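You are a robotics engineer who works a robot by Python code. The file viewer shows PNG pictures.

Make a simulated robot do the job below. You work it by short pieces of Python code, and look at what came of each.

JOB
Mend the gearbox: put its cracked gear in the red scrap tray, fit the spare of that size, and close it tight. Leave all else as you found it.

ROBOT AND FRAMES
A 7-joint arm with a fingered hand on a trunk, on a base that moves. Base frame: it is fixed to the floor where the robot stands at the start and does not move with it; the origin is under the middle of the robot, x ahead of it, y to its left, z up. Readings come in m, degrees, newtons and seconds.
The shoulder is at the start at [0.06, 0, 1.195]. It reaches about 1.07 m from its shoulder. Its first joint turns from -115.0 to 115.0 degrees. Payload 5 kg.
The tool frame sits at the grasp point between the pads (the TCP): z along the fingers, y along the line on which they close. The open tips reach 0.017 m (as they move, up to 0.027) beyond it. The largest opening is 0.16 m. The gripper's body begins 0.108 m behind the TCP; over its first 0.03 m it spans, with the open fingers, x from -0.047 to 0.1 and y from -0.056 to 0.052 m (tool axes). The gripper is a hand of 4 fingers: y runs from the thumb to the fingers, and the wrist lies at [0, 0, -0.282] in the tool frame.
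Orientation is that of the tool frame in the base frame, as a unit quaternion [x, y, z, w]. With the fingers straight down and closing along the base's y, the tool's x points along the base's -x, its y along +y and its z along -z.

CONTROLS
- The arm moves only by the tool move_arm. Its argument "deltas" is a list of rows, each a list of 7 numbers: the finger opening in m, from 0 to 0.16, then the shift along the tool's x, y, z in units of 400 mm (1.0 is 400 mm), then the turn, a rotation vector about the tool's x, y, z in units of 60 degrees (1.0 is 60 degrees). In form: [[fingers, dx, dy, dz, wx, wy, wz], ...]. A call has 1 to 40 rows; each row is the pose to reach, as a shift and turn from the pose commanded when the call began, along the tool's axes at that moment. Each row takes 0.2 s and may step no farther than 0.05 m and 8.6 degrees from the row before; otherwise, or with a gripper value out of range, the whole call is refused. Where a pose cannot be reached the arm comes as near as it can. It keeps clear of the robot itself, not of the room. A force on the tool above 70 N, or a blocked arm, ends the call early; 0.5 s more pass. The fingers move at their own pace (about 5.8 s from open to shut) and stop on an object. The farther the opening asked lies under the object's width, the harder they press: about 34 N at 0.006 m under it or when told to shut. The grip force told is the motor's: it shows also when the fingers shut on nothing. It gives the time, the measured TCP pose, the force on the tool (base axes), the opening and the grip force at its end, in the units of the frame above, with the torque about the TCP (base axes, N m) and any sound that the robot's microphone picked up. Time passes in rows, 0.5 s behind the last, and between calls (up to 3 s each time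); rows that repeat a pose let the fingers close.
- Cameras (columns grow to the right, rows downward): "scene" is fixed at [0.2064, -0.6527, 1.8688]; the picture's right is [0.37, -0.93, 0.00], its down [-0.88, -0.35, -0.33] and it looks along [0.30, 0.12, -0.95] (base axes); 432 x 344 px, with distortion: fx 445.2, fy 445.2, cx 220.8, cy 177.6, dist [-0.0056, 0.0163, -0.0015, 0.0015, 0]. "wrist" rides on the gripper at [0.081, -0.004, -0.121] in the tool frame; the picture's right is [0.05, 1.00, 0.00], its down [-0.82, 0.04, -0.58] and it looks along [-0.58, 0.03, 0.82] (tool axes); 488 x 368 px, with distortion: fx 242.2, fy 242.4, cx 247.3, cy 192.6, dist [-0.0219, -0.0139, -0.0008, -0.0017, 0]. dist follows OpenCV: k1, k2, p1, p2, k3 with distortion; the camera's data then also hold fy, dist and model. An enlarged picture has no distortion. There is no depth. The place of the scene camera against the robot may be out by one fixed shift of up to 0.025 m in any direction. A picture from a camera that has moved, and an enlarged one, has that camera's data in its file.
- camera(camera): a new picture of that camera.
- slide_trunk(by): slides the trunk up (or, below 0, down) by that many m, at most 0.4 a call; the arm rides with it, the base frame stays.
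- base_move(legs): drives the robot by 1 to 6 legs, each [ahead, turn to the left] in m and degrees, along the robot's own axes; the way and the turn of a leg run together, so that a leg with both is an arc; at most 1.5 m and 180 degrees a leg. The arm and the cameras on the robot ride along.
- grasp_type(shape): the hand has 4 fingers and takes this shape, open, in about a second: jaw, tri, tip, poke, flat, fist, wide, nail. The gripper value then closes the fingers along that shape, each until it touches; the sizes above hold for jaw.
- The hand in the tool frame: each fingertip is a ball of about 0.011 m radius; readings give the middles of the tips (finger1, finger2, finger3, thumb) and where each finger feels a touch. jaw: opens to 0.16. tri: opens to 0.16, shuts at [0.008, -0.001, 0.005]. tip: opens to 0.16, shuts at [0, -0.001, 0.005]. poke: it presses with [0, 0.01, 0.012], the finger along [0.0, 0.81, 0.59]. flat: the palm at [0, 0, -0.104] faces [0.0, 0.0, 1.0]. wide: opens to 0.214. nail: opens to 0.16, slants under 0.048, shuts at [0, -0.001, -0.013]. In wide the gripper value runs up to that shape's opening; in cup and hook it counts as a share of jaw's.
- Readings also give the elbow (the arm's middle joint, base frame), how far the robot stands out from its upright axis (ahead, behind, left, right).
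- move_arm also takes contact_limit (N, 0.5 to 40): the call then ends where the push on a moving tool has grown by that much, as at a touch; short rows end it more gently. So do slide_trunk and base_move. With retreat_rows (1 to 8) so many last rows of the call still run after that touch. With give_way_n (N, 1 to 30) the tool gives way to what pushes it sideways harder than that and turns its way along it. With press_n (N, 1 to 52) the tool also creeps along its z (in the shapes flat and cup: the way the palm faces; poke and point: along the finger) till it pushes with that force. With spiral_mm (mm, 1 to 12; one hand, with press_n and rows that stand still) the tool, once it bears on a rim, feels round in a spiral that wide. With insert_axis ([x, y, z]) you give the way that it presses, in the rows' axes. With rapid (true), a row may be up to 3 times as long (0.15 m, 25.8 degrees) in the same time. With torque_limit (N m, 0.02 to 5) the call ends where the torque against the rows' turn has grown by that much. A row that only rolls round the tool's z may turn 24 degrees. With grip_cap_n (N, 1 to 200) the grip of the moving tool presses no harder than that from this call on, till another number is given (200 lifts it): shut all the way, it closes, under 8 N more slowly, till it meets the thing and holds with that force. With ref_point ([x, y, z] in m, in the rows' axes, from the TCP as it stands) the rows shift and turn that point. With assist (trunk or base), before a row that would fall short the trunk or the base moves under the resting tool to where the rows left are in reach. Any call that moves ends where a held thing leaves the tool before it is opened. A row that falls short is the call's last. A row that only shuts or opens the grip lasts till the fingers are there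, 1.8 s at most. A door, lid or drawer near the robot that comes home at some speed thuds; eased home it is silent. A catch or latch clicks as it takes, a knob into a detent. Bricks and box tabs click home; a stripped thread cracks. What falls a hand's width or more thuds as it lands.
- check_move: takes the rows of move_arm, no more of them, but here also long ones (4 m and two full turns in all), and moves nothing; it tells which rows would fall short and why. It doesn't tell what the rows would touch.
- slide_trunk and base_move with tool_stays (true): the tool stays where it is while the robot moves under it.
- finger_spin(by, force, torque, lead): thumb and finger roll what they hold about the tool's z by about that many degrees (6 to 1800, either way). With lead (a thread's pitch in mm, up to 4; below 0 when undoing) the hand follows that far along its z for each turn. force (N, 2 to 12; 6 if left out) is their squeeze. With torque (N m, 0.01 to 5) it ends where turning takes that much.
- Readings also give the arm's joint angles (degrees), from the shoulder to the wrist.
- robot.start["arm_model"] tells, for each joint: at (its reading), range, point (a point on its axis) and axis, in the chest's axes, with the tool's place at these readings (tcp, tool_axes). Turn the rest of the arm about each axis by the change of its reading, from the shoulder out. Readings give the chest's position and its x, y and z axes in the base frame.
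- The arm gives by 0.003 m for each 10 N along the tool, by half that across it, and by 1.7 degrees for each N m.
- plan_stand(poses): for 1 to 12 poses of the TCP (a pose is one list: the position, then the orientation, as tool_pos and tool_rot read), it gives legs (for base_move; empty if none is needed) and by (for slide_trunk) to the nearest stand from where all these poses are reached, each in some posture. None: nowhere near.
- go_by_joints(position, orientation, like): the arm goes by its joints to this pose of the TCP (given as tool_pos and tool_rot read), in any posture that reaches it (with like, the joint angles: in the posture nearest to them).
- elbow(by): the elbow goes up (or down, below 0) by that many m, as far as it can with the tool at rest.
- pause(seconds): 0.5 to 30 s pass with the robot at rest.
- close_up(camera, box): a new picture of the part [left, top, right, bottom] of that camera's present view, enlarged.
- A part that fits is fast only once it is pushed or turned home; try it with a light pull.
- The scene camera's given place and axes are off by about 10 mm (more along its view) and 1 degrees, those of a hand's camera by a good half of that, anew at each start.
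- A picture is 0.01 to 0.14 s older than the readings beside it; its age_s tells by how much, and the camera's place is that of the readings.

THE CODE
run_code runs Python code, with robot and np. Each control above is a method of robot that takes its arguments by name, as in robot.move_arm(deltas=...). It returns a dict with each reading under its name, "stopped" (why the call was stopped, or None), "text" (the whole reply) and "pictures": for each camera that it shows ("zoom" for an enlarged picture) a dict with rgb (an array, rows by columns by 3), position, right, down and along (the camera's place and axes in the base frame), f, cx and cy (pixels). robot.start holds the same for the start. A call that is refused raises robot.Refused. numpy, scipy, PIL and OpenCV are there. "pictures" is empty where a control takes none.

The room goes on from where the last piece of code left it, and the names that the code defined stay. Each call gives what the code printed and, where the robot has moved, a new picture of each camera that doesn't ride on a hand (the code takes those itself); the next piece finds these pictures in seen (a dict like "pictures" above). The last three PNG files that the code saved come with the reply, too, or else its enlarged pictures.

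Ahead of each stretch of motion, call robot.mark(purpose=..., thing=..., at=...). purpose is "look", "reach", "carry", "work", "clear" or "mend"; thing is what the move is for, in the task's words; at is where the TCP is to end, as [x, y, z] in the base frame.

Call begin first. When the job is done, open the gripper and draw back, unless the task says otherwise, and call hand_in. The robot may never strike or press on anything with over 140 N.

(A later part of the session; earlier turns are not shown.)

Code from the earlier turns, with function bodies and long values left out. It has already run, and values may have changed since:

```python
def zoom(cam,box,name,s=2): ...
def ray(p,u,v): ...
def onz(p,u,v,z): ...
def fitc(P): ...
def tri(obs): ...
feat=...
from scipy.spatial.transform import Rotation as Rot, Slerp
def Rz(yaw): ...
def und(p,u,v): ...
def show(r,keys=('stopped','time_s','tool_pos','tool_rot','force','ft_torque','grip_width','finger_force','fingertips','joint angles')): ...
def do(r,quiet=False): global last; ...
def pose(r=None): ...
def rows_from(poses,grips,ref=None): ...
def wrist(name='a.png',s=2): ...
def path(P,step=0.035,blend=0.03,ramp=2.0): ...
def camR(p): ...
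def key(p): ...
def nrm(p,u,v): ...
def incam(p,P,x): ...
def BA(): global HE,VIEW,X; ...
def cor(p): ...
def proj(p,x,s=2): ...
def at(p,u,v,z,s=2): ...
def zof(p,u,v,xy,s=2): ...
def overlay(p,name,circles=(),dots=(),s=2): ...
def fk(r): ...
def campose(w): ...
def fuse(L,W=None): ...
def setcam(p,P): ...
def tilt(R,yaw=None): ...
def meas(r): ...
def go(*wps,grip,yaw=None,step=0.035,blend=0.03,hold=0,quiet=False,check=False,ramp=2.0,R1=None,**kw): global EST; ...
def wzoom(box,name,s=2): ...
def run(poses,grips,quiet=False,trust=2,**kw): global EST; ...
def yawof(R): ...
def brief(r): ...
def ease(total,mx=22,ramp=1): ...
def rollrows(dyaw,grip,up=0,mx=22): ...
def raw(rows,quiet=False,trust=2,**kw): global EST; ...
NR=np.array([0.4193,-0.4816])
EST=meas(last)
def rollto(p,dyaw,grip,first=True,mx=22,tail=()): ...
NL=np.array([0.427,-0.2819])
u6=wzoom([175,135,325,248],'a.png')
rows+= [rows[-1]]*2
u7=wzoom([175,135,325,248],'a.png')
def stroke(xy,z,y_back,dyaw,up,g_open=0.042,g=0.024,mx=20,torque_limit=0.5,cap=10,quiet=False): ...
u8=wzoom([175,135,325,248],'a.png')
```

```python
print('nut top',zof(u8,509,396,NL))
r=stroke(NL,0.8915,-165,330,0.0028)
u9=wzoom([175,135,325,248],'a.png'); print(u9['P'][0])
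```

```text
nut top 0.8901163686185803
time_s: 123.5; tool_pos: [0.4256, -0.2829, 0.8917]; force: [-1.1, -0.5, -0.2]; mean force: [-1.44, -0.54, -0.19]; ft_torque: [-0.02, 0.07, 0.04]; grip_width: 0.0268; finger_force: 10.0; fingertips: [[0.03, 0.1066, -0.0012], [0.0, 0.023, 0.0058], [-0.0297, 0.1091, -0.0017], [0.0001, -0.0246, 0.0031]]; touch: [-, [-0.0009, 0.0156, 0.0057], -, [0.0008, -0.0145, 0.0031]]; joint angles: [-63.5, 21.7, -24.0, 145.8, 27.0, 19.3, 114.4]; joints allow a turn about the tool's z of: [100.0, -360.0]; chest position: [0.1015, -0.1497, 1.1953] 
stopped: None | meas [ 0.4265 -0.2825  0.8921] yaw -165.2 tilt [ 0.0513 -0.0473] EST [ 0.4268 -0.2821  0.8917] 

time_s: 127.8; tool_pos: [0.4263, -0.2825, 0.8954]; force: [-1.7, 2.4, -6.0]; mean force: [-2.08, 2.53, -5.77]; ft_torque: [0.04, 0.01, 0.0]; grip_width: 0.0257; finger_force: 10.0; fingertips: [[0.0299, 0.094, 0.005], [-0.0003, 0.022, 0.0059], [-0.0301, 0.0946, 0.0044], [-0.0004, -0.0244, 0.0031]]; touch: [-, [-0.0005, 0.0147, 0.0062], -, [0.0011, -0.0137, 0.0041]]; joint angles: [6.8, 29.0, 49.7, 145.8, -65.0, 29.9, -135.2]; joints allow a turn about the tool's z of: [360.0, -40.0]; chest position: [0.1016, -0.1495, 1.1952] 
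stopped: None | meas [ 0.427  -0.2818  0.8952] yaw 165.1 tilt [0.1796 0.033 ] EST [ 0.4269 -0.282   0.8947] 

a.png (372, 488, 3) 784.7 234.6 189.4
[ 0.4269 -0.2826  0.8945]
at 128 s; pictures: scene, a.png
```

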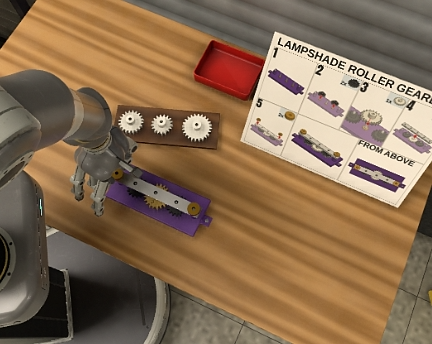

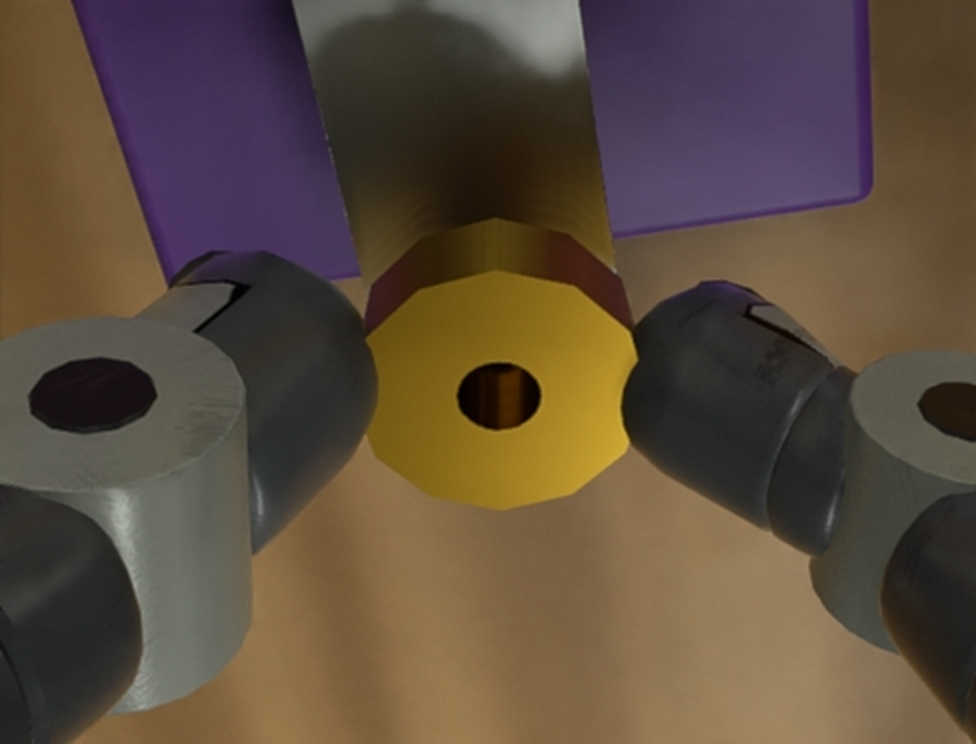

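```python
print('nut top',zof(u9,499,396,NL))
r=stroke(NL,0.8932,-165,330,0.0026)
u10=wzoom([175,135,325,248],'a.png'); print(u10['P'][0])
```

```text
nut top 0.8907631998117678
time_s: 134.9; tool_pos: [0.426, -0.2817, 0.8924]; force: [-2.3, -1.2, 0.2]; mean force: [-1.79, -0.39, 0.32]; ft_torque: [-0.02, 0.05, 0.05]; grip_width: 0.0262; finger_force: 10.1; fingertips: [[0.0296, 0.104, 0.0014], [-0.0003, 0.022, 0.0059], [-0.0295, 0.1074, -0.0013], [0.0001, -0.0248, 0.0034]]; touch: [-, [-0.0006, 0.0153, 0.0063], -, [0.0024, -0.0149, 0.0043]]; joint angles: [-63.7, 21.6, -24.1, 145.8, 26.5, 19.6, 114.7]; joints allow a turn about the tool's z of: [100.0, -360.0]; chest position: [0.1014, -0.1497, 1.1953] 
stopped: None | meas [ 0.4263 -0.2815  0.8928] yaw -165.1 tilt [0.069  0.1932] EST [ 0.4268 -0.2818  0.8931] 

time_s: 139.0; tool_pos: [0.4275, -0.2807, 0.8955]; force: [-0.5, 0.3, -0.8]; mean force: [0.02, -0.32, -0.21]; ft_torque: [-0.02, -0.01, 0.01]; grip_width: 0.0261; finger_force: 9.9; fingertips: [[0.0302, 0.1051, 0.0006], [-0.0003, 0.022, 0.0059], [-0.0296, 0.0994, 0.0027], [-0.0009, -0.0256, 0.004]]; touch: [-, [-0.0009, 0.0137, 0.0062], -, [0.0017, -0.0155, 0.0039]]; joint angles: [6.5, 28.8, 49.7, 145.8, -64.8, 30.1, -135.2]; joints allow a turn about the tool's z of: [360.0, -40.0]; chest position: [0.1015, -0.1496, 1.1953] 
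stopped: None | meas [ 0.4275 -0.2807  0.8956] yaw 165.1 tilt [0.0149 0.1765] EST [ 0.427  -0.2814  0.8956] 

a.png (372, 488, 3) 784.7 234.6 189.4
[ 0.4275 -0.2809  0.8952]
at 139 s; pictures: scene, a.png
```

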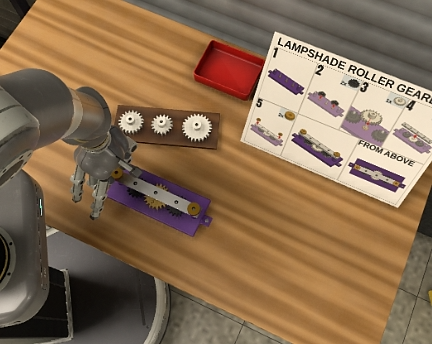

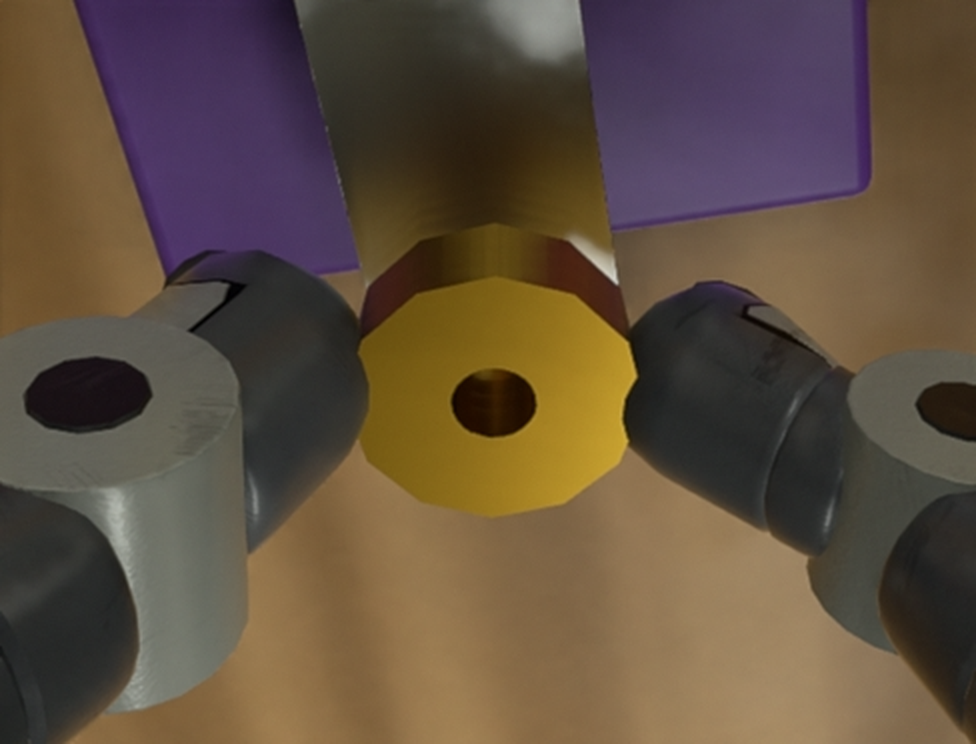

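```python
PARKL=np.array([0.50,-0.115]); ZT=0.8195
robot.mark(purpose='carry',thing='left thumb nut (set aside on the table)',at=[*PARKL,0.838])
r=go([*NL,0.912],grip=0.024,yaw=165,step=0.008,contact_limit=4)
u11=wzoom([175,120,325,233],'a.png'); print(u11['P'][0])
```

```text
time_s: 140.4; tool_pos: [0.4264, -0.2828, 0.9115]; force: [-0.3, 0.1, -0.7]; ft_torque: [0.04, 0.01, -0.01]; grip_width: 0.0261; finger_force: 10.3; fingertips: [[0.0302, 0.1051, 0.0006], [-0.0003, 0.022, 0.0059], [-0.0296, 0.0994, 0.0027], [-0.0009, -0.0256, 0.004]]; touch: [-, [-0.0009, 0.0139, 0.006], -, [0.002, -0.0153, 0.0039]]; joint angles: [11.0, 26.8, 54.5, 145.7, -60.1, 32.3, -140.6]; joints allow a turn about the tool's z of: [360.0, -40.0]; chest position: [0.1014, -0.1498, 1.1953] 
stopped: None | meas [ 0.4273 -0.2827  0.9117] yaw 164.8 tilt [0.0578 0.1864] EST [ 0.4271 -0.2822  0.9119] 

a.png (372, 488, 3) 784.7 234.6 238.5
[ 0.4275 -0.2833  0.9113]
at 140 s; pictures: scene, a.png
```

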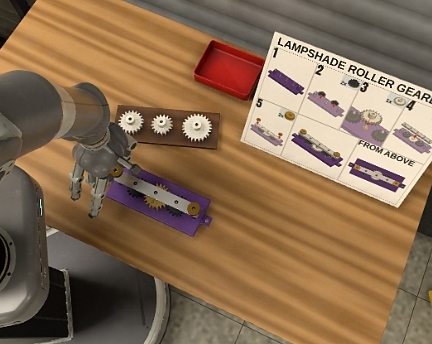

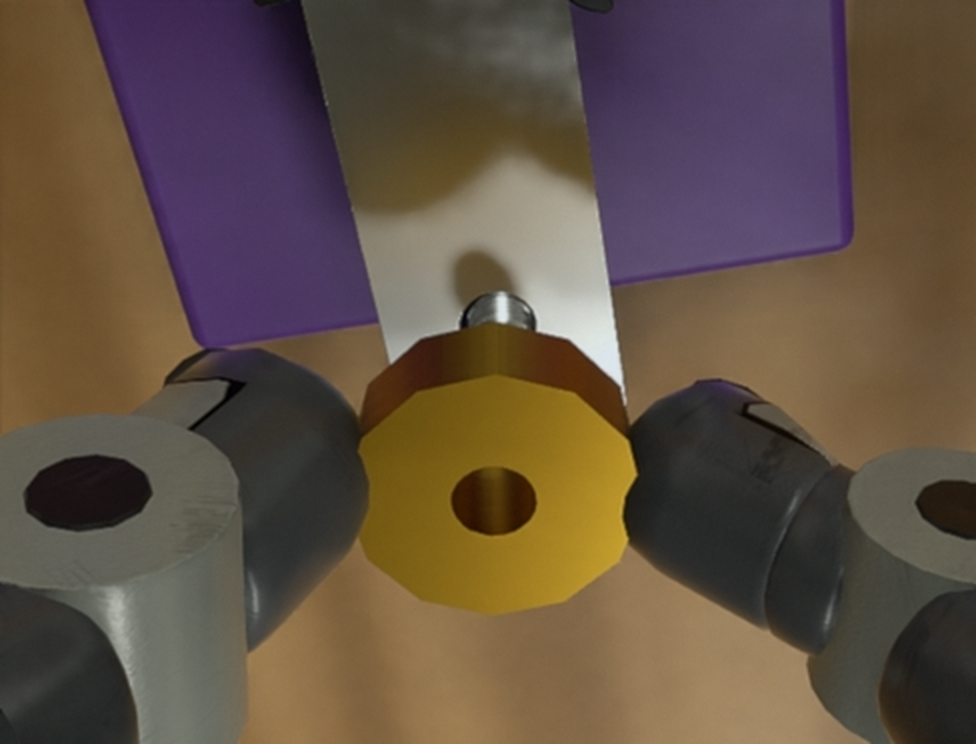

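```python
print(go([0.46,-0.20,0.915],[*PARKL,0.89],[*PARKL,0.846],grip=0.024,yaw=165,check=True))
r=go([0.46,-0.20,0.915],[*PARKL,0.89],[*PARKL,0.846],grip=0.024,yaw=165,step=0.03)
r=go([*PARKL,0.832],grip=0.024,yaw=165,step=0.002,ramp=0,contact_limit=2.5)
u12=wzoom([175,135,325,248],'a.png'); print(u12['P'][0])
```

```text
every row is in reach
fingertips at the last pose, as now bent (base frame): [[0.391, -0.117, 0.845], [0.479, -0.11, 0.84], [0.411, -0.061, 0.843], [0.524, -0.122, 0.842]]
time_s: 142.7; tool_pos: [0.5004, -0.1156, 0.8433]; force: [-0.4, -0.7, -1.2]; ft_torque: [0.01, 0.04, 0.0]; grip_width: 0.0265; finger_force: 9.8; fingertips: [[0.0302, 0.1051, 0.0006], [-0.0003, 0.022, 0.0059], [-0.0297, 0.0943, 0.0055], [-0.0004, -0.0245, 0.0023]]; touch: [-, [-0.0009, 0.0154, 0.0068], -, [0.0022, -0.015, 0.0032]]; joint angles: [-31.4, 41.7, 40.8, 133.4, -74.2, 33.0, -102.4]; joints allow a turn about the tool's z of: [360.0, -70.0]; chest position: [0.1018, -0.1495, 1.1953] 
stopped: None | meas [ 0.5005 -0.1152  0.844 ] yaw 164.8 tilt [-0.0505 -0.0436] EST [ 0.5002 -0.1151  0.8453] 

time_s: 144.3; tool_pos: [0.5002, -0.1165, 0.8384]; force: [-0.3, 0.8, 1.4]; ft_torque: [0.0, 0.02, 0.01]; grip_width: 0.0266; finger_force: 9.9; fingertips: [[0.0299, 0.1057, 0.0003], [-0.0003, 0.022, 0.0059], [-0.0297, 0.0943, 0.0055], [-0.0004, -0.0245, 0.0023]]; touch: [-, [-0.0011, 0.0146, 0.0076], -, [0.0017, -0.0152, 0.0033]]; joint angles: [-32.1, 42.4, 39.8, 133.1, -75.2, 32.4, -101.4]; joints allow a turn about the tool's z of: [360.0, -70.0]; chest position: [0.1015, -0.1496, 1.1953]; stopped in row 6: the force on the tool changed by as much as was asked; the commanded pose now lies on the row's line, as far along as the tool got 
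stopped: stopped in row 6: the force on the tool changed by as much as was asked; the commanded pose now lies on the row's line, as far along as the tool got | meas [ 0.5008 -0.116   0.8387] yaw 164.8 tilt [ 0.0113 -0.0363] EST [ 0.5008 -0.116   0.8387] 

a.png (372, 488, 3) 784.7 234.6 189.4
[ 0.5013 -0.1159  0.8385]
at 144 s; pictures: scene, a.png
```

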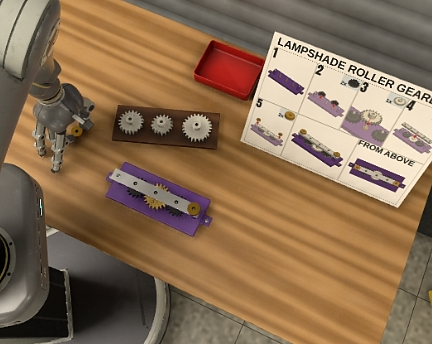

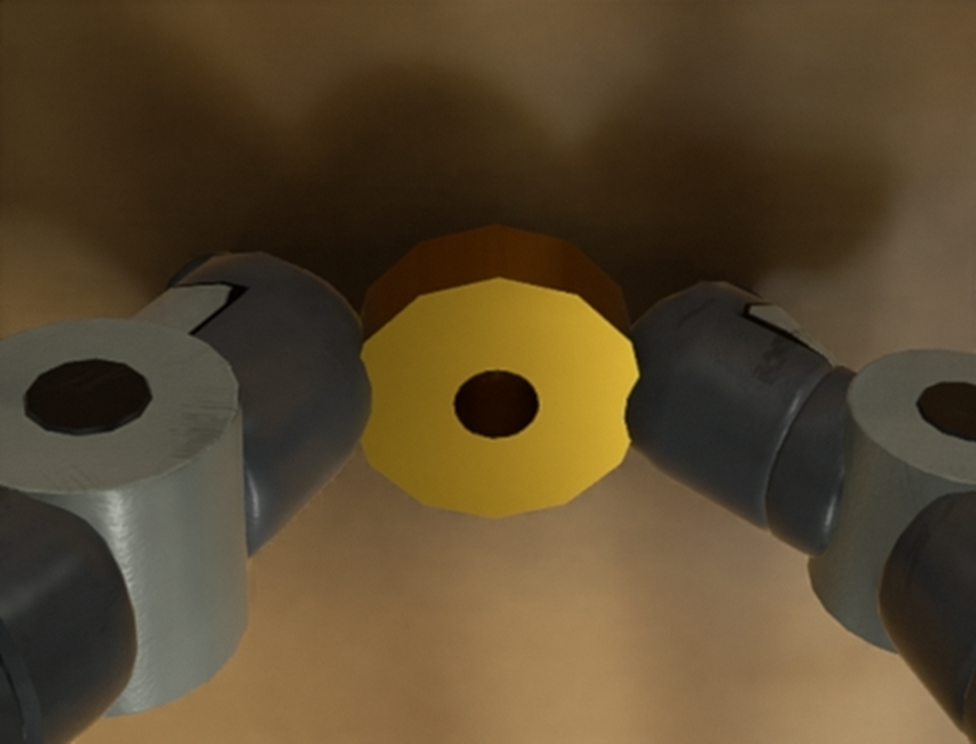

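```python
PL_pose=u12['P']; EST=fuse([EST,PL_pose])
def goy(*wps,grip,dyaw,t0=0.0,t1=1.0,step=0.035,blend=0.03,pre=0,post=(),ramp=2.0,check=False,**kw):
    """path with a yaw change dyaw (any size) spread over path share t0..t1; the tool is levelled"""
    p0,R0=EST; y0=yawof(R0); lev=(R0.inv()*Rz(y0)).as_rotvec()
    while True:
        Q,s=path([p0,*wps],step,blend,ramp); u=np.clip((s-t0)/(t1-t0),0,1)
        if np.abs(np.diff(np.r_[0,u])*dyaw).max()<=8.3: break
        step*=0.97
    rows=[[grip if np.isscalar(grip) else grip(0),0,0,0,0,0,0]]*pre; prev=np.zeros(3)
    for q,t,uu in zip(Q,s,u):
        rv=(Rot.from_rotvec(lev*t)*Rot.from_rotvec([0,0,-np.radians(dyaw*uu)])).as_rotvec(); n=np.linalg.norm(rv)
        if n>1e-6 and np.linalg.norm(rv*(n-2*np.pi)/n-prev)<np.linalg.norm(rv-prev): rv=rv*(n-2*np.pi)/n
        prev=rv; rows.append([grip if np.isscalar(grip) else grip(t),*(R0.inv().apply(q-p0)/0.4),*(np.degrees(rv)/60)])
    for g in post: rows.append([g,*rows[-1][1:]])
    if check: return len(rows),robot.check_move(deltas=[[float(x) for x in row] for row in rows])['text']
    return raw(rows,**kw)
robot.mark(purpose='clear',thing='left thumb nut',at=[*PARKL,0.87])
p=EST[0].copy()
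r=raw([[0.044,0,0,0,0,0,0],[0.044,0,0,-0.004/0.4,0,0,0],[0.044,0,0,-0.014/0.4,0,0,0],[0.044,0,0,-0.028/0.4,0,0,0]])
u13=wzoom([175,105,325,218],'a.png'); print(at(u13,497,404,ZT+0.015))
print(goy([0.50,-0.13,0.915],[*NR,0.925],[*NR,0.905],grip=0.044,dyaw=-167.5-yawof(EST[1]),ramp=0,check=True) if False else '')
```

```text
time_s: 146.4; tool_pos: [0.5004, -0.1163, 0.8653]; force: [-0.5, 0.2, 0.6]; ft_torque: [0.01, -0.01, 0.03]; grip_width: 0.0464; finger_force: 0.1; fingertips: [[0.03, 0.1228, -0.0125], [0.0002, 0.0327, 0.0053], [-0.0297, 0.1165, -0.0077], [0.0001, -0.0352, 0.0034]]; joint angles: [-28.4, 39.1, 44.4, 134.0, -70.2, 35.0, -106.9]; joints allow a turn about the tool's z of: [360.0, -70.0]; chest position: [0.1018, -0.1496, 1.1953] 
stopped: None | meas [ 0.5007 -0.1158  0.8657] yaw 164.8 tilt [-0.0634 -0.1498] EST [ 0.5009 -0.1159  0.8663] 

a.png (372, 488, 3) 784.3 234.5 287.4
[ 0.499  -0.1219  0.8345]
at 146 s; pictures: scene, a.png
```

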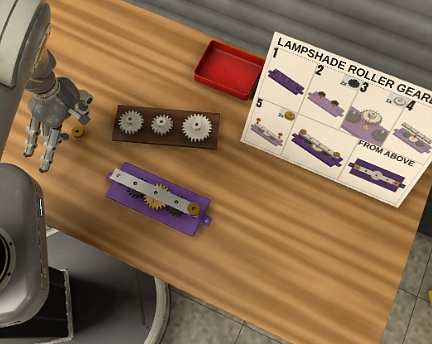

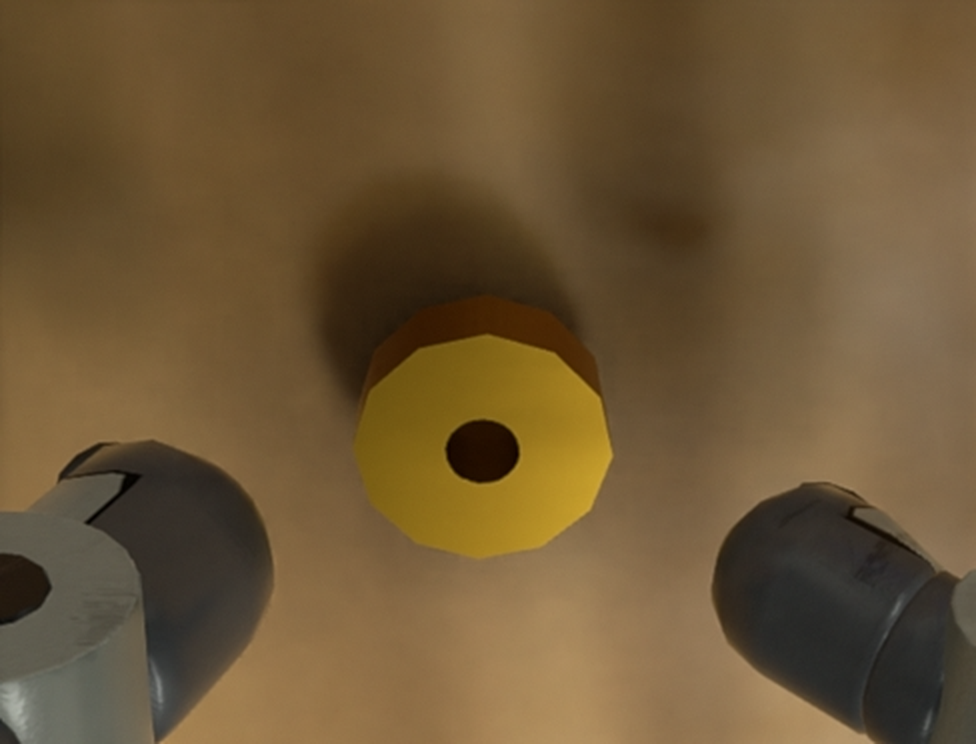

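```python
NUTL_T=at(u13,482.5,451,0.835); print(NUTL_T)
robot.mark(purpose='reach',thing='right thumb nut of the gearbox',at=[*NR,0.8865])
args=([0.50,-0.125,0.925],[*NR,0.93],[*NR,0.908]); kw=dict(grip=0.046,dyaw=-47.5-yawof(EST[1]),t0=0.02,t1=0.95,blend=0.03)
print(goy(*args,check=True,**kw))
r=goy(*args,**kw)
u14=wzoom([175,105,325,218],'a.png'); print(u14['P'][0],proj(u14,X['nutR']))
```

```text
[ 0.5018 -0.1165  0.835 ]
(30, 'every row is in reach\nfingertips at the last pose, as now bent (base frame): [[0.525, -0.552, 0.922], [0.442, -0.506, 0.903], [0.477, -0.588, 0.917], [0.396, -0.456, 0.905]]')
time_s: 152.8; tool_pos: [0.4183, -0.4819, 0.9078]; force: [-0.5, 0.1, -0.4]; ft_torque: [0.0, 0.01, 0.03]; grip_width: 0.0475; finger_force: 0.0; fingertips: [[0.03, 0.1228, -0.0125], [0.0002, 0.0327, 0.0053], [-0.0296, 0.1254, -0.0149], [0.0001, -0.0352, 0.0034]]; joint angles: [-3.7, 25.1, 8.5, 130.1, -15.2, 29.3, 1.9]; joints allow a turn about the tool's z of: [280.0, -210.0]; chest position: [0.1016, -0.1499, 1.1953] 
stopped: None | meas [ 0.4193 -0.4813  0.9081] yaw -47.2 tilt [ 0.2447 -0.2103] EST [ 0.4193 -0.4815  0.908 ] 

a.png (372, 488, 3) 784.3 234.5 287.4
[ 0.4189 -0.4809  0.9082] [497.8372 489.937 ]
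at 153 s; pictures: scene, a.png
```

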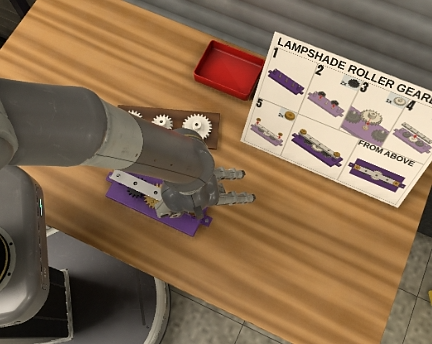

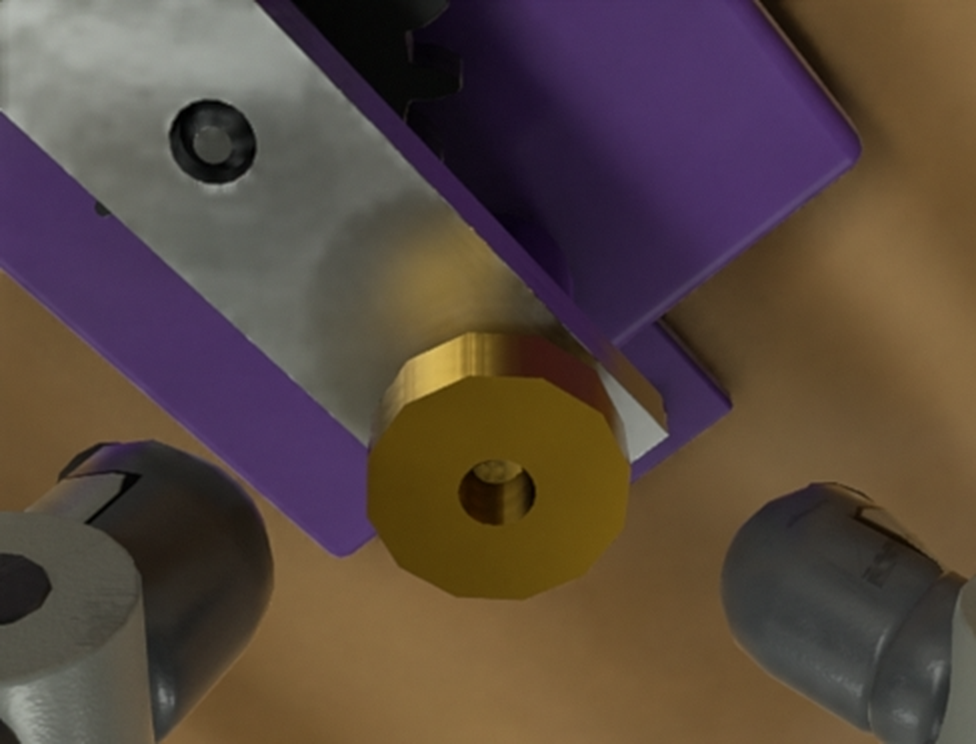

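```python
feat['nutR'].append((u14,497/2,492/2)); feat['hR'].append((u14,213/2,141/2))
NR=np.array([0.4191,-0.4816])
r=goy([*NR,0.8872],grip=0.046,dyaw=-47.5-yawof(EST[1]),step=0.008,post=(0.023,0.023,0.023),grip_cap_n=20)
u15=wzoom([175,135,325,248],'a.png')
robot.mark(purpose='work',thing='right thumb nut (unscrew)',at=[*NR,0.896])
rows=rollrows(85,0.023,up=0.0004,mx=10); rows+=[rows[-1]]*2
r=raw(rows,torque_limit=0.9)
u16=wzoom([175,135,325,248],'b.png')
```

```text
time_s: 155.9; tool_pos: [0.4183, -0.4825, 0.888]; force: [-0.7, -0.6, 0.4]; mean force: [-0.23, 0.28, -0.02]; ft_torque: [-0.06, -0.07, 0.11]; grip_width: 0.0272; finger_force: 19.9; fingertips: [[0.0301, 0.1058, -0.0015], [0.0005, 0.0218, 0.0061], [-0.03, 0.1037, 0.0005], [0.0, -0.0254, 0.0024]]; touch: [-, [-0.0006, 0.0175, 0.0128], -, [0.0021, -0.0155, 0.0053]]; joint angles: [-5.6, 27.9, 6.8, 130.0, -15.6, 25.8, 4.6]; joints allow a turn about the tool's z of: [270.0, -210.0]; chest position: [0.1014, -0.1497, 1.1953] 
stopped: None | meas [ 0.4196 -0.4821  0.8884] yaw -47.4 tilt [-0.2945  0.0255] EST [ 0.4193 -0.4818  0.8876] 

a.png (372, 488, 3) 784.7 234.6 189.4
time_s: 158.4; tool_pos: [0.4207, -0.4837, 0.888]; force: [3.6, -1.1, 0.4]; mean force: [2.87, -2.27, 0.65]; ft_torque: [0.0, -0.26, -0.29]; grip_width: 0.0268; finger_force: 19.9; fingertips: [[0.03, 0.0956, 0.0041], [0.0009, 0.0216, 0.005], [-0.0298, 0.0937, 0.0047], [0.0001, -0.024, 0.0031]]; touch: [-, [0.0039, 0.018, 0.0131], -, [0.0014, -0.0156, 0.0027]]; joint angles: [12.0, 30.3, 26.1, 130.1, -39.2, 28.9, -60.8]; joints allow a turn about the tool's z of: [360.0, -130.0]; chest position: [0.1018, -0.1498, 1.1953] 
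stopped: None | meas [ 0.4215 -0.483   0.8886] yaw 37.4 tilt [-0.4383 -0.3429] EST [ 0.42   -0.4822  0.8882] 

b.png (372, 488, 3) 784.7 234.6 189.4
at 158 s; pictures: scene, a.png, b.png
```

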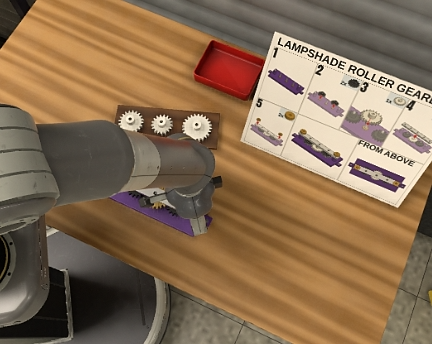

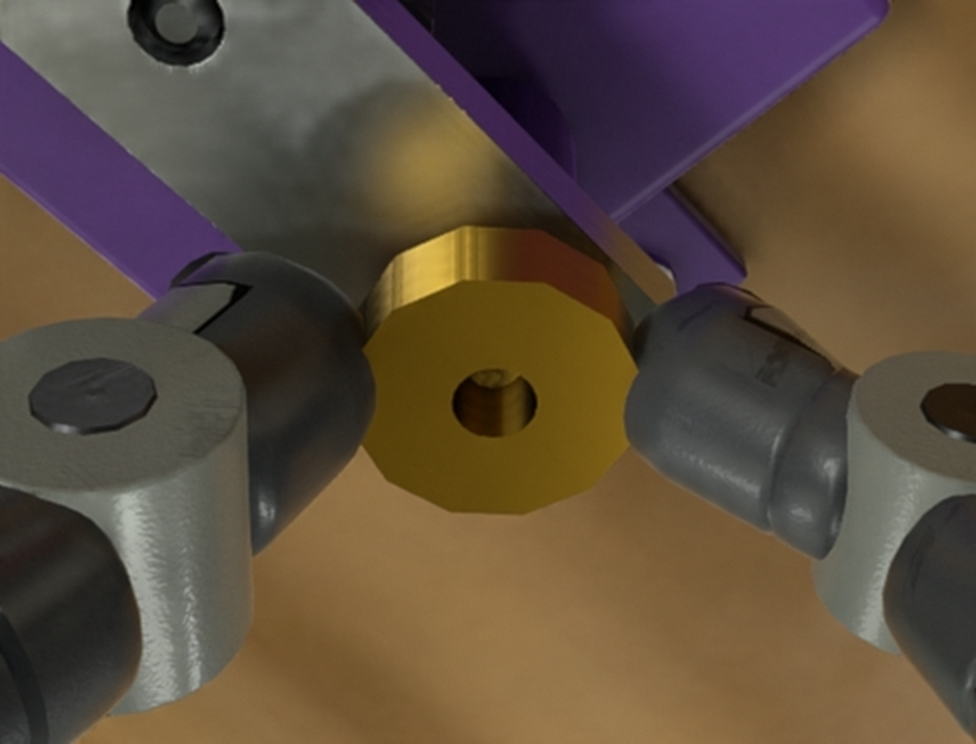

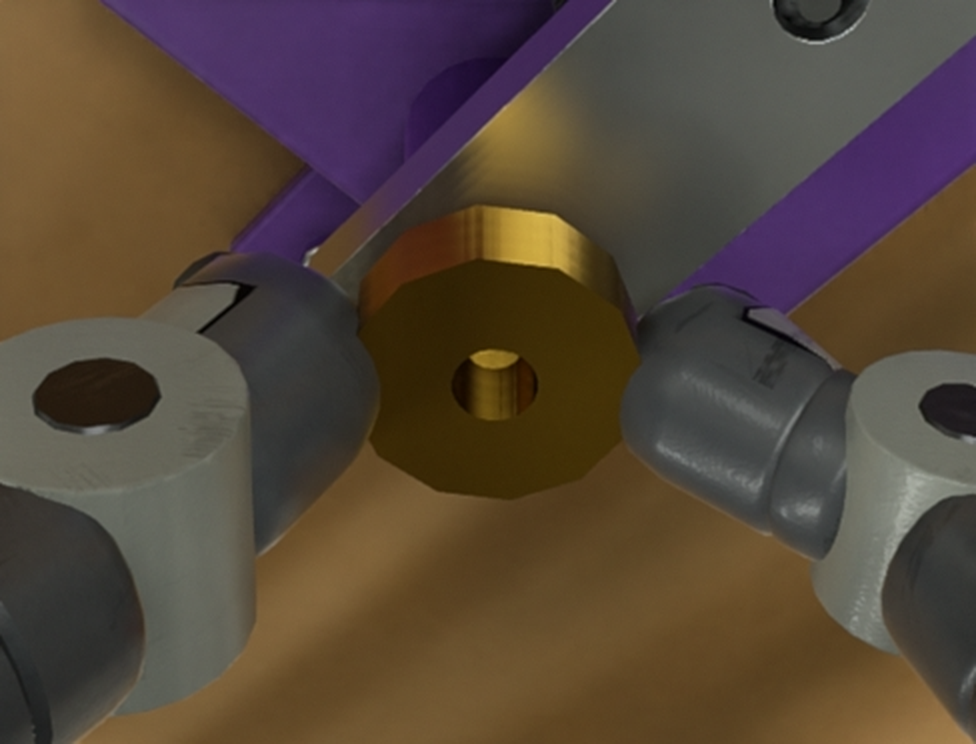

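```python
def stroke(xy,z,back,dyaw,up,g_open=0.042,g=0.024,mx=20,torque_limit=0.5,cap=10,zclear=0.8922,quiet=False):
    p0,R0=EST; rows=[[g_open,0,0,0,0,0,0]]; zc=max(zclear,min(z,p0[2]))
    lev=np.degrees((R0.inv()*Rz(yawof(R0))).as_rotvec())
    for s in ease(back,23):
        zz=np.interp(s,[0,0.15,0.9,1],[p0[2],max(zc,p0[2]+(z-p0[2])*0.15),max(zc,z),z]); q=np.r_[p0[:2]+(xy-p0[:2])*s,zz]
        rows.append([g_open,*(R0.inv().apply(q-p0)/0.4),0,0,-back*s/60])
    rows+=[[g,*rows[-1][1:]]]*2
    r=raw(rows,quiet=quiet,grip_cap_n=cap)
    if r['stopped']: return r
    rows=rollrows(dyaw,g,up=up,mx=mx); rows+=[rows[-1]]*2
    return raw(rows,torque_limit=torque_limit)
EST=(np.array([0.4195,-0.4819,0.888]),EST[1])
r=stroke(NR,0.8903,-225,360,0.0017)
u17=wzoom([175,135,325,248],'a.png')
```

```text
Traceback (most recent call last):
  File "code38", line 14, in <module>
    r=stroke(NR,0.8903,-225,360,0.0017)
  File "code38", line 9, in stroke
    r=raw(rows,quiet=quiet,grip_cap_n=cap)
  File "code25", line 32, in raw
    p0,R0=EST; r=robot.move_arm(deltas=[[float(x) for x in row] for row in rows],**kw); do(r,True); m=meas(r)
                 ~~~~~~~~~~~~~~^^^^^^^^^^^^^^^^^^^^^^^^^^^^^^^^^^^^^^^^^^^^^^^^^^^^^^^
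Refused: row 3 steps farther than a row can; nothing moved
at 158 s; pictures: scene
```

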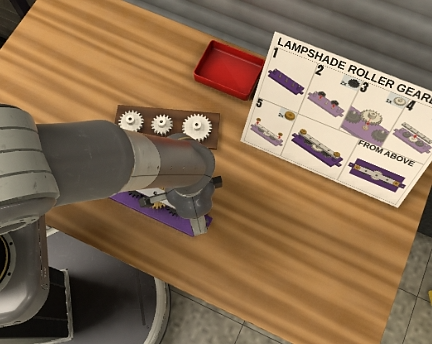

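```python
def windback(xy,z,back,g_open,g,zclear):
    p0,R0=EST; rows=[[g_open,0,0,0,0,0,0]]; zc=max(zclear,z); a=8*np.sign(back)
    angs=[a]+[a+(back-2*a)*s for s in ease(back-2*a,23,0)]+[back]
    for i,an in enumerate(angs):
        q=np.r_[p0[:2]+(xy-p0[:2])*an/back,z if i==len(angs)-1 else zc]
        rows.append([g_open,*(R0.inv().apply(q-p0)/0.4),0,0,-an/60])
    return rows+[[g,*rows[-1][1:]]]*2
def stroke(xy,z,back,dyaw,up,g_open=0.042,g=0.024,mx=20,torque_limit=0.5,cap=10,zclear=0.8922,quiet=False):
    r=raw(windback(xy,z,back,g_open,g,zclear),quiet=quiet,grip_cap_n=cap)
    if r['stopped']: return r
    rows=rollrows(dyaw,g,up=up,mx=mx); rows+=[rows[-1]]*2
    return raw(rows,torque_limit=torque_limit)
r=stroke(NR,0.8903,-240,360,0.0017)
u17=wzoom([175,135,325,248],'a.png')
```

```text
time_s: 164.1; tool_pos: [0.4203, -0.4804, 0.8904]; force: [-1.6, 0.6, 0.2]; mean force: [-0.76, 0.03, -0.34]; ft_torque: [0.0, 0.02, 0.01]; grip_width: 0.0283; finger_force: 8.6; fingertips: [[0.0298, 0.1056, -0.0016], [0.0009, 0.0216, 0.005], [-0.0303, 0.1025, 0.0017], [0.0008, -0.0246, 0.0032]]; touch: [-, [0.0013, 0.0141, 0.0056], -, [-0.0014, -0.0155, 0.0036]]; joint angles: [-39.6, 31.2, -30.6, 130.0, 27.5, 31.2, 118.7]; joints allow a turn about the tool's z of: [120.0, -360.0]; chest position: [0.1015, -0.1497, 1.1955] 
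stopped: None | meas [ 0.4206 -0.4802  0.8908] yaw 157.4 tilt [-0.0012  0.1147] EST [ 0.4196 -0.4811  0.8905] 

time_s: 168.5; tool_pos: [0.4186, -0.4824, 0.8928]; force: [-0.4, 3.4, -0.5]; mean force: [-0.2, 3.04, -1.04]; ft_torque: [0.04, 0.0, -0.02]; grip_width: 0.0264; finger_force: 10.0; fingertips: [[0.0302, 0.1001, 0.0028], [-0.0001, 0.022, 0.0057], [-0.0302, 0.0944, 0.0045], [0.0001, -0.0247, 0.004]]; touch: [-, [0.0012, 0.0148, 0.0053], -, [-0.001, -0.0151, 0.0049]]; joint angles: [31.9, 38.5, 48.9, 130.1, -65.0, 40.9, -166.1]; joints allow a turn about the tool's z of: [360.0, -10.0]; chest position: [0.1014, -0.1495, 1.1955] 
stopped: None | meas [ 0.4191 -0.4814  0.8926] yaw 158.1 tilt [ 0.0355 -0.0324] EST [ 0.4194 -0.4812  0.8923] 

a.png (372, 488, 3) 784.7 234.6 189.4
at 169 s; pictures: scene, a.png
```

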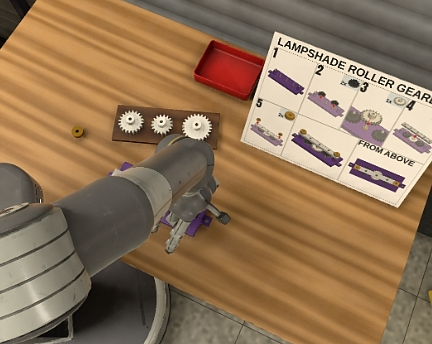

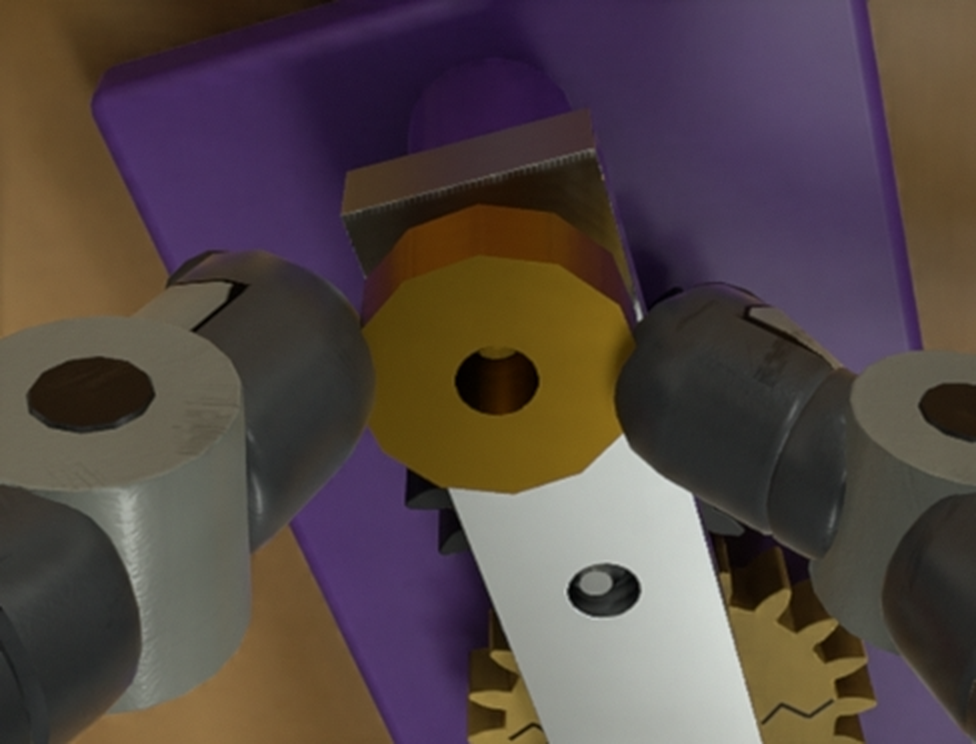

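```python
print('nut top',zof(u17,497,380,NR))
r=stroke(NR,0.8900,-380,360,0.0024)
if r['stopped'] is None and r['mean force'][2]<-1.2:
    r=stroke(NR,0.8905,-360,360,0.0026)
u18=wzoom([175,135,325,248],'a.png')
```

```text
nut top 0.8872419012066891
time_s: 175.0; tool_pos: [0.4181, -0.4816, 0.8892]; force: [0.4, -0.7, 0.0]; mean force: [0.08, -0.26, 0.03]; ft_torque: [-0.03, 0.02, 0.02]; grip_width: 0.029; finger_force: 10.4; fingertips: [[0.0307, 0.1093, -0.002], [0.0003, 0.021, 0.0049], [-0.0303, 0.1083, -0.0021], [0.0, -0.026, 0.0034]]; touch: [-, [-0.0023, 0.0148, 0.0052], -, [0.0012, -0.0155, 0.0032]]; joint angles: [-43.2, 32.5, -34.9, 130.3, 32.4, 32.3, 133.6]; joints allow a turn about the tool's z of: [100.0, -360.0]; chest position: [0.1016, -0.1498, 1.1955] 
stopped: None | meas [ 0.4186 -0.4814  0.8897] yaw 137.5 tilt [-0.2682 -0.006 ] EST [ 0.4189 -0.4815  0.8899] 

time_s: 179.7; tool_pos: [0.4182, -0.482, 0.8918]; force: [-0.5, 0.3, -2.6]; mean force: [-0.42, -0.3, -2.28]; ft_torque: [0.04, 0.03, -0.03]; grip_width: 0.0251; finger_force: 4.7; fingertips: [[0.0303, 0.0948, 0.004], [-0.0005, 0.0226, 0.0058], [-0.03, 0.0938, 0.0037], [0.0006, -0.0253, 0.0042]]; touch: [-, [-0.0012, 0.0148, 0.0058], -, [0.0017, -0.0148, 0.0037]]; joint angles: [30.0, 37.2, 46.7, 129.9, -62.1, 39.5, -147.3]; joints allow a turn about the tool's z of: [360.0, -30.0]; chest position: [0.1015, -0.1498, 1.195] 
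stopped: None | meas [ 0.4194 -0.4818  0.8922] yaw 137.6 tilt [0.0258 0.0964] EST [ 0.4191 -0.4816  0.8923] 

time_s: 186.0; tool_pos: [0.4192, -0.4814, 0.889]; force: [-0.9, 0.4, 0.9]; mean force: [-0.45, 0.58, 0.44]; ft_torque: [0.01, 0.03, 0.05]; grip_width: 0.0262; finger_force: 9.9; fingertips: [[0.0302, 0.1077, -0.003], [0.0004, 0.0214, 0.006], [-0.0289, 0.1068, -0.002], [0.0006, -0.0263, 0.004]]; touch: [-, [-0.001, 0.0145, 0.0065], -, [0.0013, -0.0157, 0.0041]]; joint angles: [-41.9, 32.2, -33.4, 130.1, 30.7, 32.3, 134.8]; joints allow a turn about the tool's z of: [100.0, -360.0]; chest position: [0.1015, -0.1497, 1.1959] 
stopped: None | meas [ 0.4192 -0.4805  0.8896] yaw 137.8 tilt [0.076  0.0667] EST [ 0.4191 -0.4812  0.8902] 

time_s: 190.4; tool_pos: [0.4194, -0.4817, 0.8932]; force: [-1.0, 2.4, -1.0]; mean force: [-1.09, 2.0, -2.49]; ft_torque: [0.02, 0.04, -0.02]; grip_width: 0.0258; finger_force: 9.5; fingertips: [[0.0301, 0.0951, 0.005], [0.0004, 0.0214, 0.006], [-0.0302, 0.0952, 0.0038], [-0.0007, -0.0249, 0.0048]]; touch: [-, [-0.0003, 0.0142, 0.0052], -, [0.0007, -0.015, 0.0033]]; joint angles: [29.9, 37.1, 46.8, 130.2, -62.7, 39.4, -146.6]; joints allow a turn about the tool's z of: [360.0, -30.0]; chest position: [0.1017, -0.1506, 1.1934] 
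stopped: None | meas [ 0.42   -0.4815  0.8922] yaw 137.8 tilt [-0.2624  0.0395] EST [ 0.4194 -0.4813  0.8926] 

a.png (372, 488, 3) 784.7 234.6 189.4
at 190 s; pictures: scene, a.png
```

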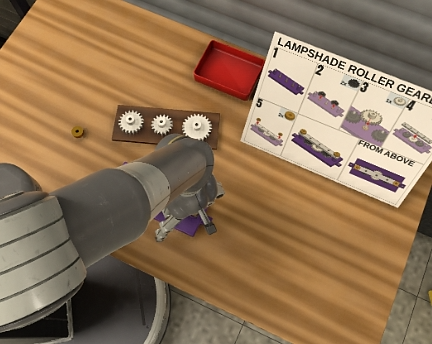

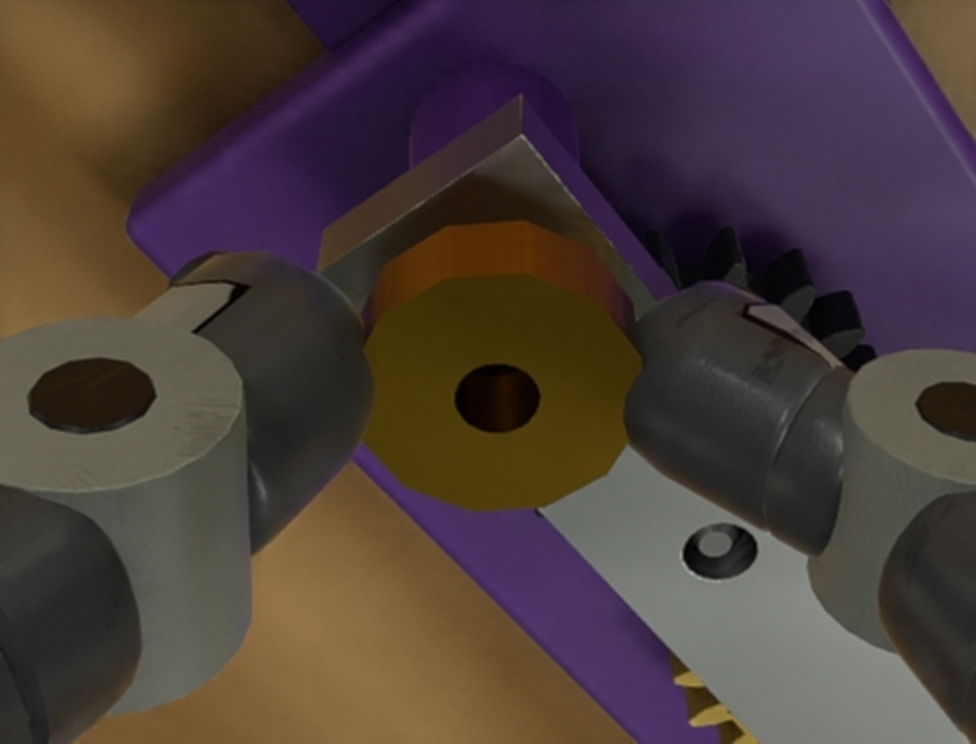

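```python
print('nut top',zof(u18,497,398,NR))
r=stroke(NR,0.8918,-360,360,0.003)
u19=wzoom([175,135,325,248],'a.png')
```

```text
nut top 0.8902482409580558
time_s: 196.9; tool_pos: [0.4174, -0.4815, 0.8918]; force: [-1.0, 1.0, -0.2]; mean force: [-1.06, 1.18, -0.05]; ft_torque: [0.01, 0.02, 0.03]; grip_width: 0.0278; finger_force: 9.8; fingertips: [[0.03, 0.1068, -0.0016], [0.0004, 0.0214, 0.006], [-0.03, 0.1073, -0.0026], [-0.0001, -0.0251, 0.0032]]; touch: [-, [-0.0006, 0.0142, 0.0064], -, [0.0005, -0.0148, 0.0033]]; joint angles: [-42.0, 31.8, -33.6, 130.2, 30.4, 32.0, 135.5]; joints allow a turn about the tool's z of: [100.0, -360.0]; chest position: [0.1, -0.1506, 1.1948] 
stopped: None | meas [ 0.4176 -0.482   0.8917] yaw 137.5 tilt [-0.264  -0.0116] EST [ 0.4186 -0.4817  0.8918] 

time_s: 201.3; tool_pos: [0.4178, -0.4816, 0.8946]; force: [-0.5, -0.3, -0.8]; mean force: [-0.11, 0.07, -0.98]; ft_torque: [0.02, -0.01, 0.01]; grip_width: 0.0253; finger_force: 9.5; fingertips: [[0.0299, 0.0957, 0.0036], [0.0004, 0.0214, 0.006], [-0.0296, 0.0992, 0.0028], [0.0001, -0.0251, 0.004]]; touch: [-, [0.0004, 0.0142, 0.0055], -, [0.001, -0.0154, 0.0042]]; joint angles: [30.6, 37.1, 47.4, 130.2, -62.5, 39.7, -146.9]; joints allow a turn about the tool's z of: [360.0, -30.0]; chest position: [0.1, -0.1507, 1.195] 
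stopped: None | meas [ 0.4181 -0.4815  0.8945] yaw 137.6 tilt [-0.12    0.0127] EST [ 0.4184 -0.4817  0.8947] 

a.png (372, 488, 3) 784.7 234.6 189.4
at 201 s; pictures: scene, a.png
```

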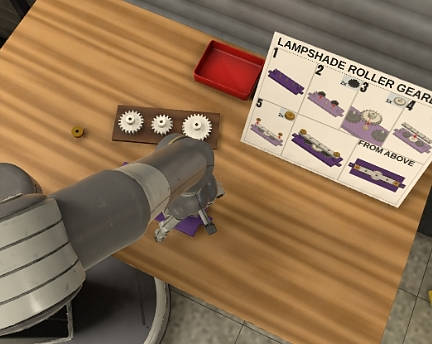

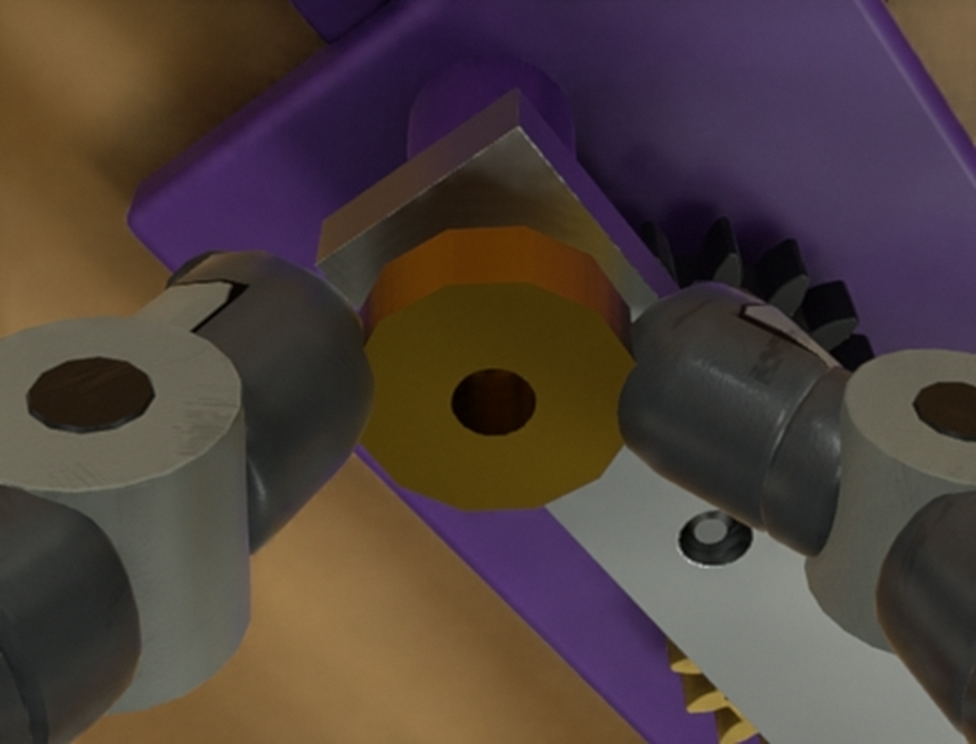

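```python
PARKR=np.array([0.37,-0.62])
robot.mark(purpose='carry',thing='right thumb nut (set aside on the table)',at=[*PARKR,0.838])
r=go([*NR,0.912],grip=0.024,yaw=137.5,step=0.008,contact_limit=4)
u20=wzoom([175,120,325,233],'a.png')
if r['stopped'] is None and r['finger_force']>6:
    r=go([0.405,-0.53,0.915],[*PARKR,0.89],[*PARKR,0.847],grip=0.024,yaw=137.5,step=0.03)
    u21=wzoom([175,135,325,248],'b.png')
```

```text
time_s: 202.8; tool_pos: [0.4197, -0.4811, 0.9117]; force: [-0.4, 0.4, -0.7]; ft_torque: [-0.01, 0.0, 0.01]; grip_width: 0.0253; finger_force: 8.6; fingertips: [[0.0299, 0.0957, 0.0036], [0.0004, 0.0214, 0.006], [-0.0296, 0.0992, 0.0028], [0.0001, -0.0251, 0.004]]; touch: [-, [0.0002, 0.0143, 0.0054], -, [0.0007, -0.015, 0.0043]]; joint angles: [32.9, 35.0, 50.3, 130.4, -59.7, 41.7, -149.9]; joints allow a turn about the tool's z of: [360.0, -30.0]; chest position: [0.1, -0.1507, 1.195] 
stopped: None | meas [ 0.4189 -0.4808  0.9121] yaw 137.5 tilt [-0.1069  0.0313] EST [ 0.419  -0.4813  0.912 ] 

a.png (372, 488, 3) 784.7 234.6 238.5
time_s: 204.9; tool_pos: [0.3718, -0.6204, 0.8486]; force: [0.0, -0.7, -0.6]; ft_torque: [0.0, -0.02, -0.04]; grip_width: 0.0253; finger_force: 9.5; fingertips: [[0.0299, 0.0957, 0.0036], [0.0004, 0.0214, 0.006], [-0.0296, 0.0992, 0.0028], [0.0001, -0.0251, 0.004]]; touch: [-, [0.0003, 0.0136, 0.0063], -, [0.0011, -0.0144, 0.0039]]; joint angles: [38.6, 49.1, 41.3, 114.8, -65.9, 43.9, -166.0]; joints allow a turn about the tool's z of: [360.0, -10.0]; chest position: [0.1001, -0.1507, 1.1952] 
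stopped: None | meas [ 0.3717 -0.6203  0.8482] yaw 137.6 tilt [-0.0093 -0.0056] EST [ 0.3706 -0.6201  0.8474] 

b.png (372, 488, 3) 784.7 234.6 189.4
at 205 s; pictures: scene, a.png, b.png
```

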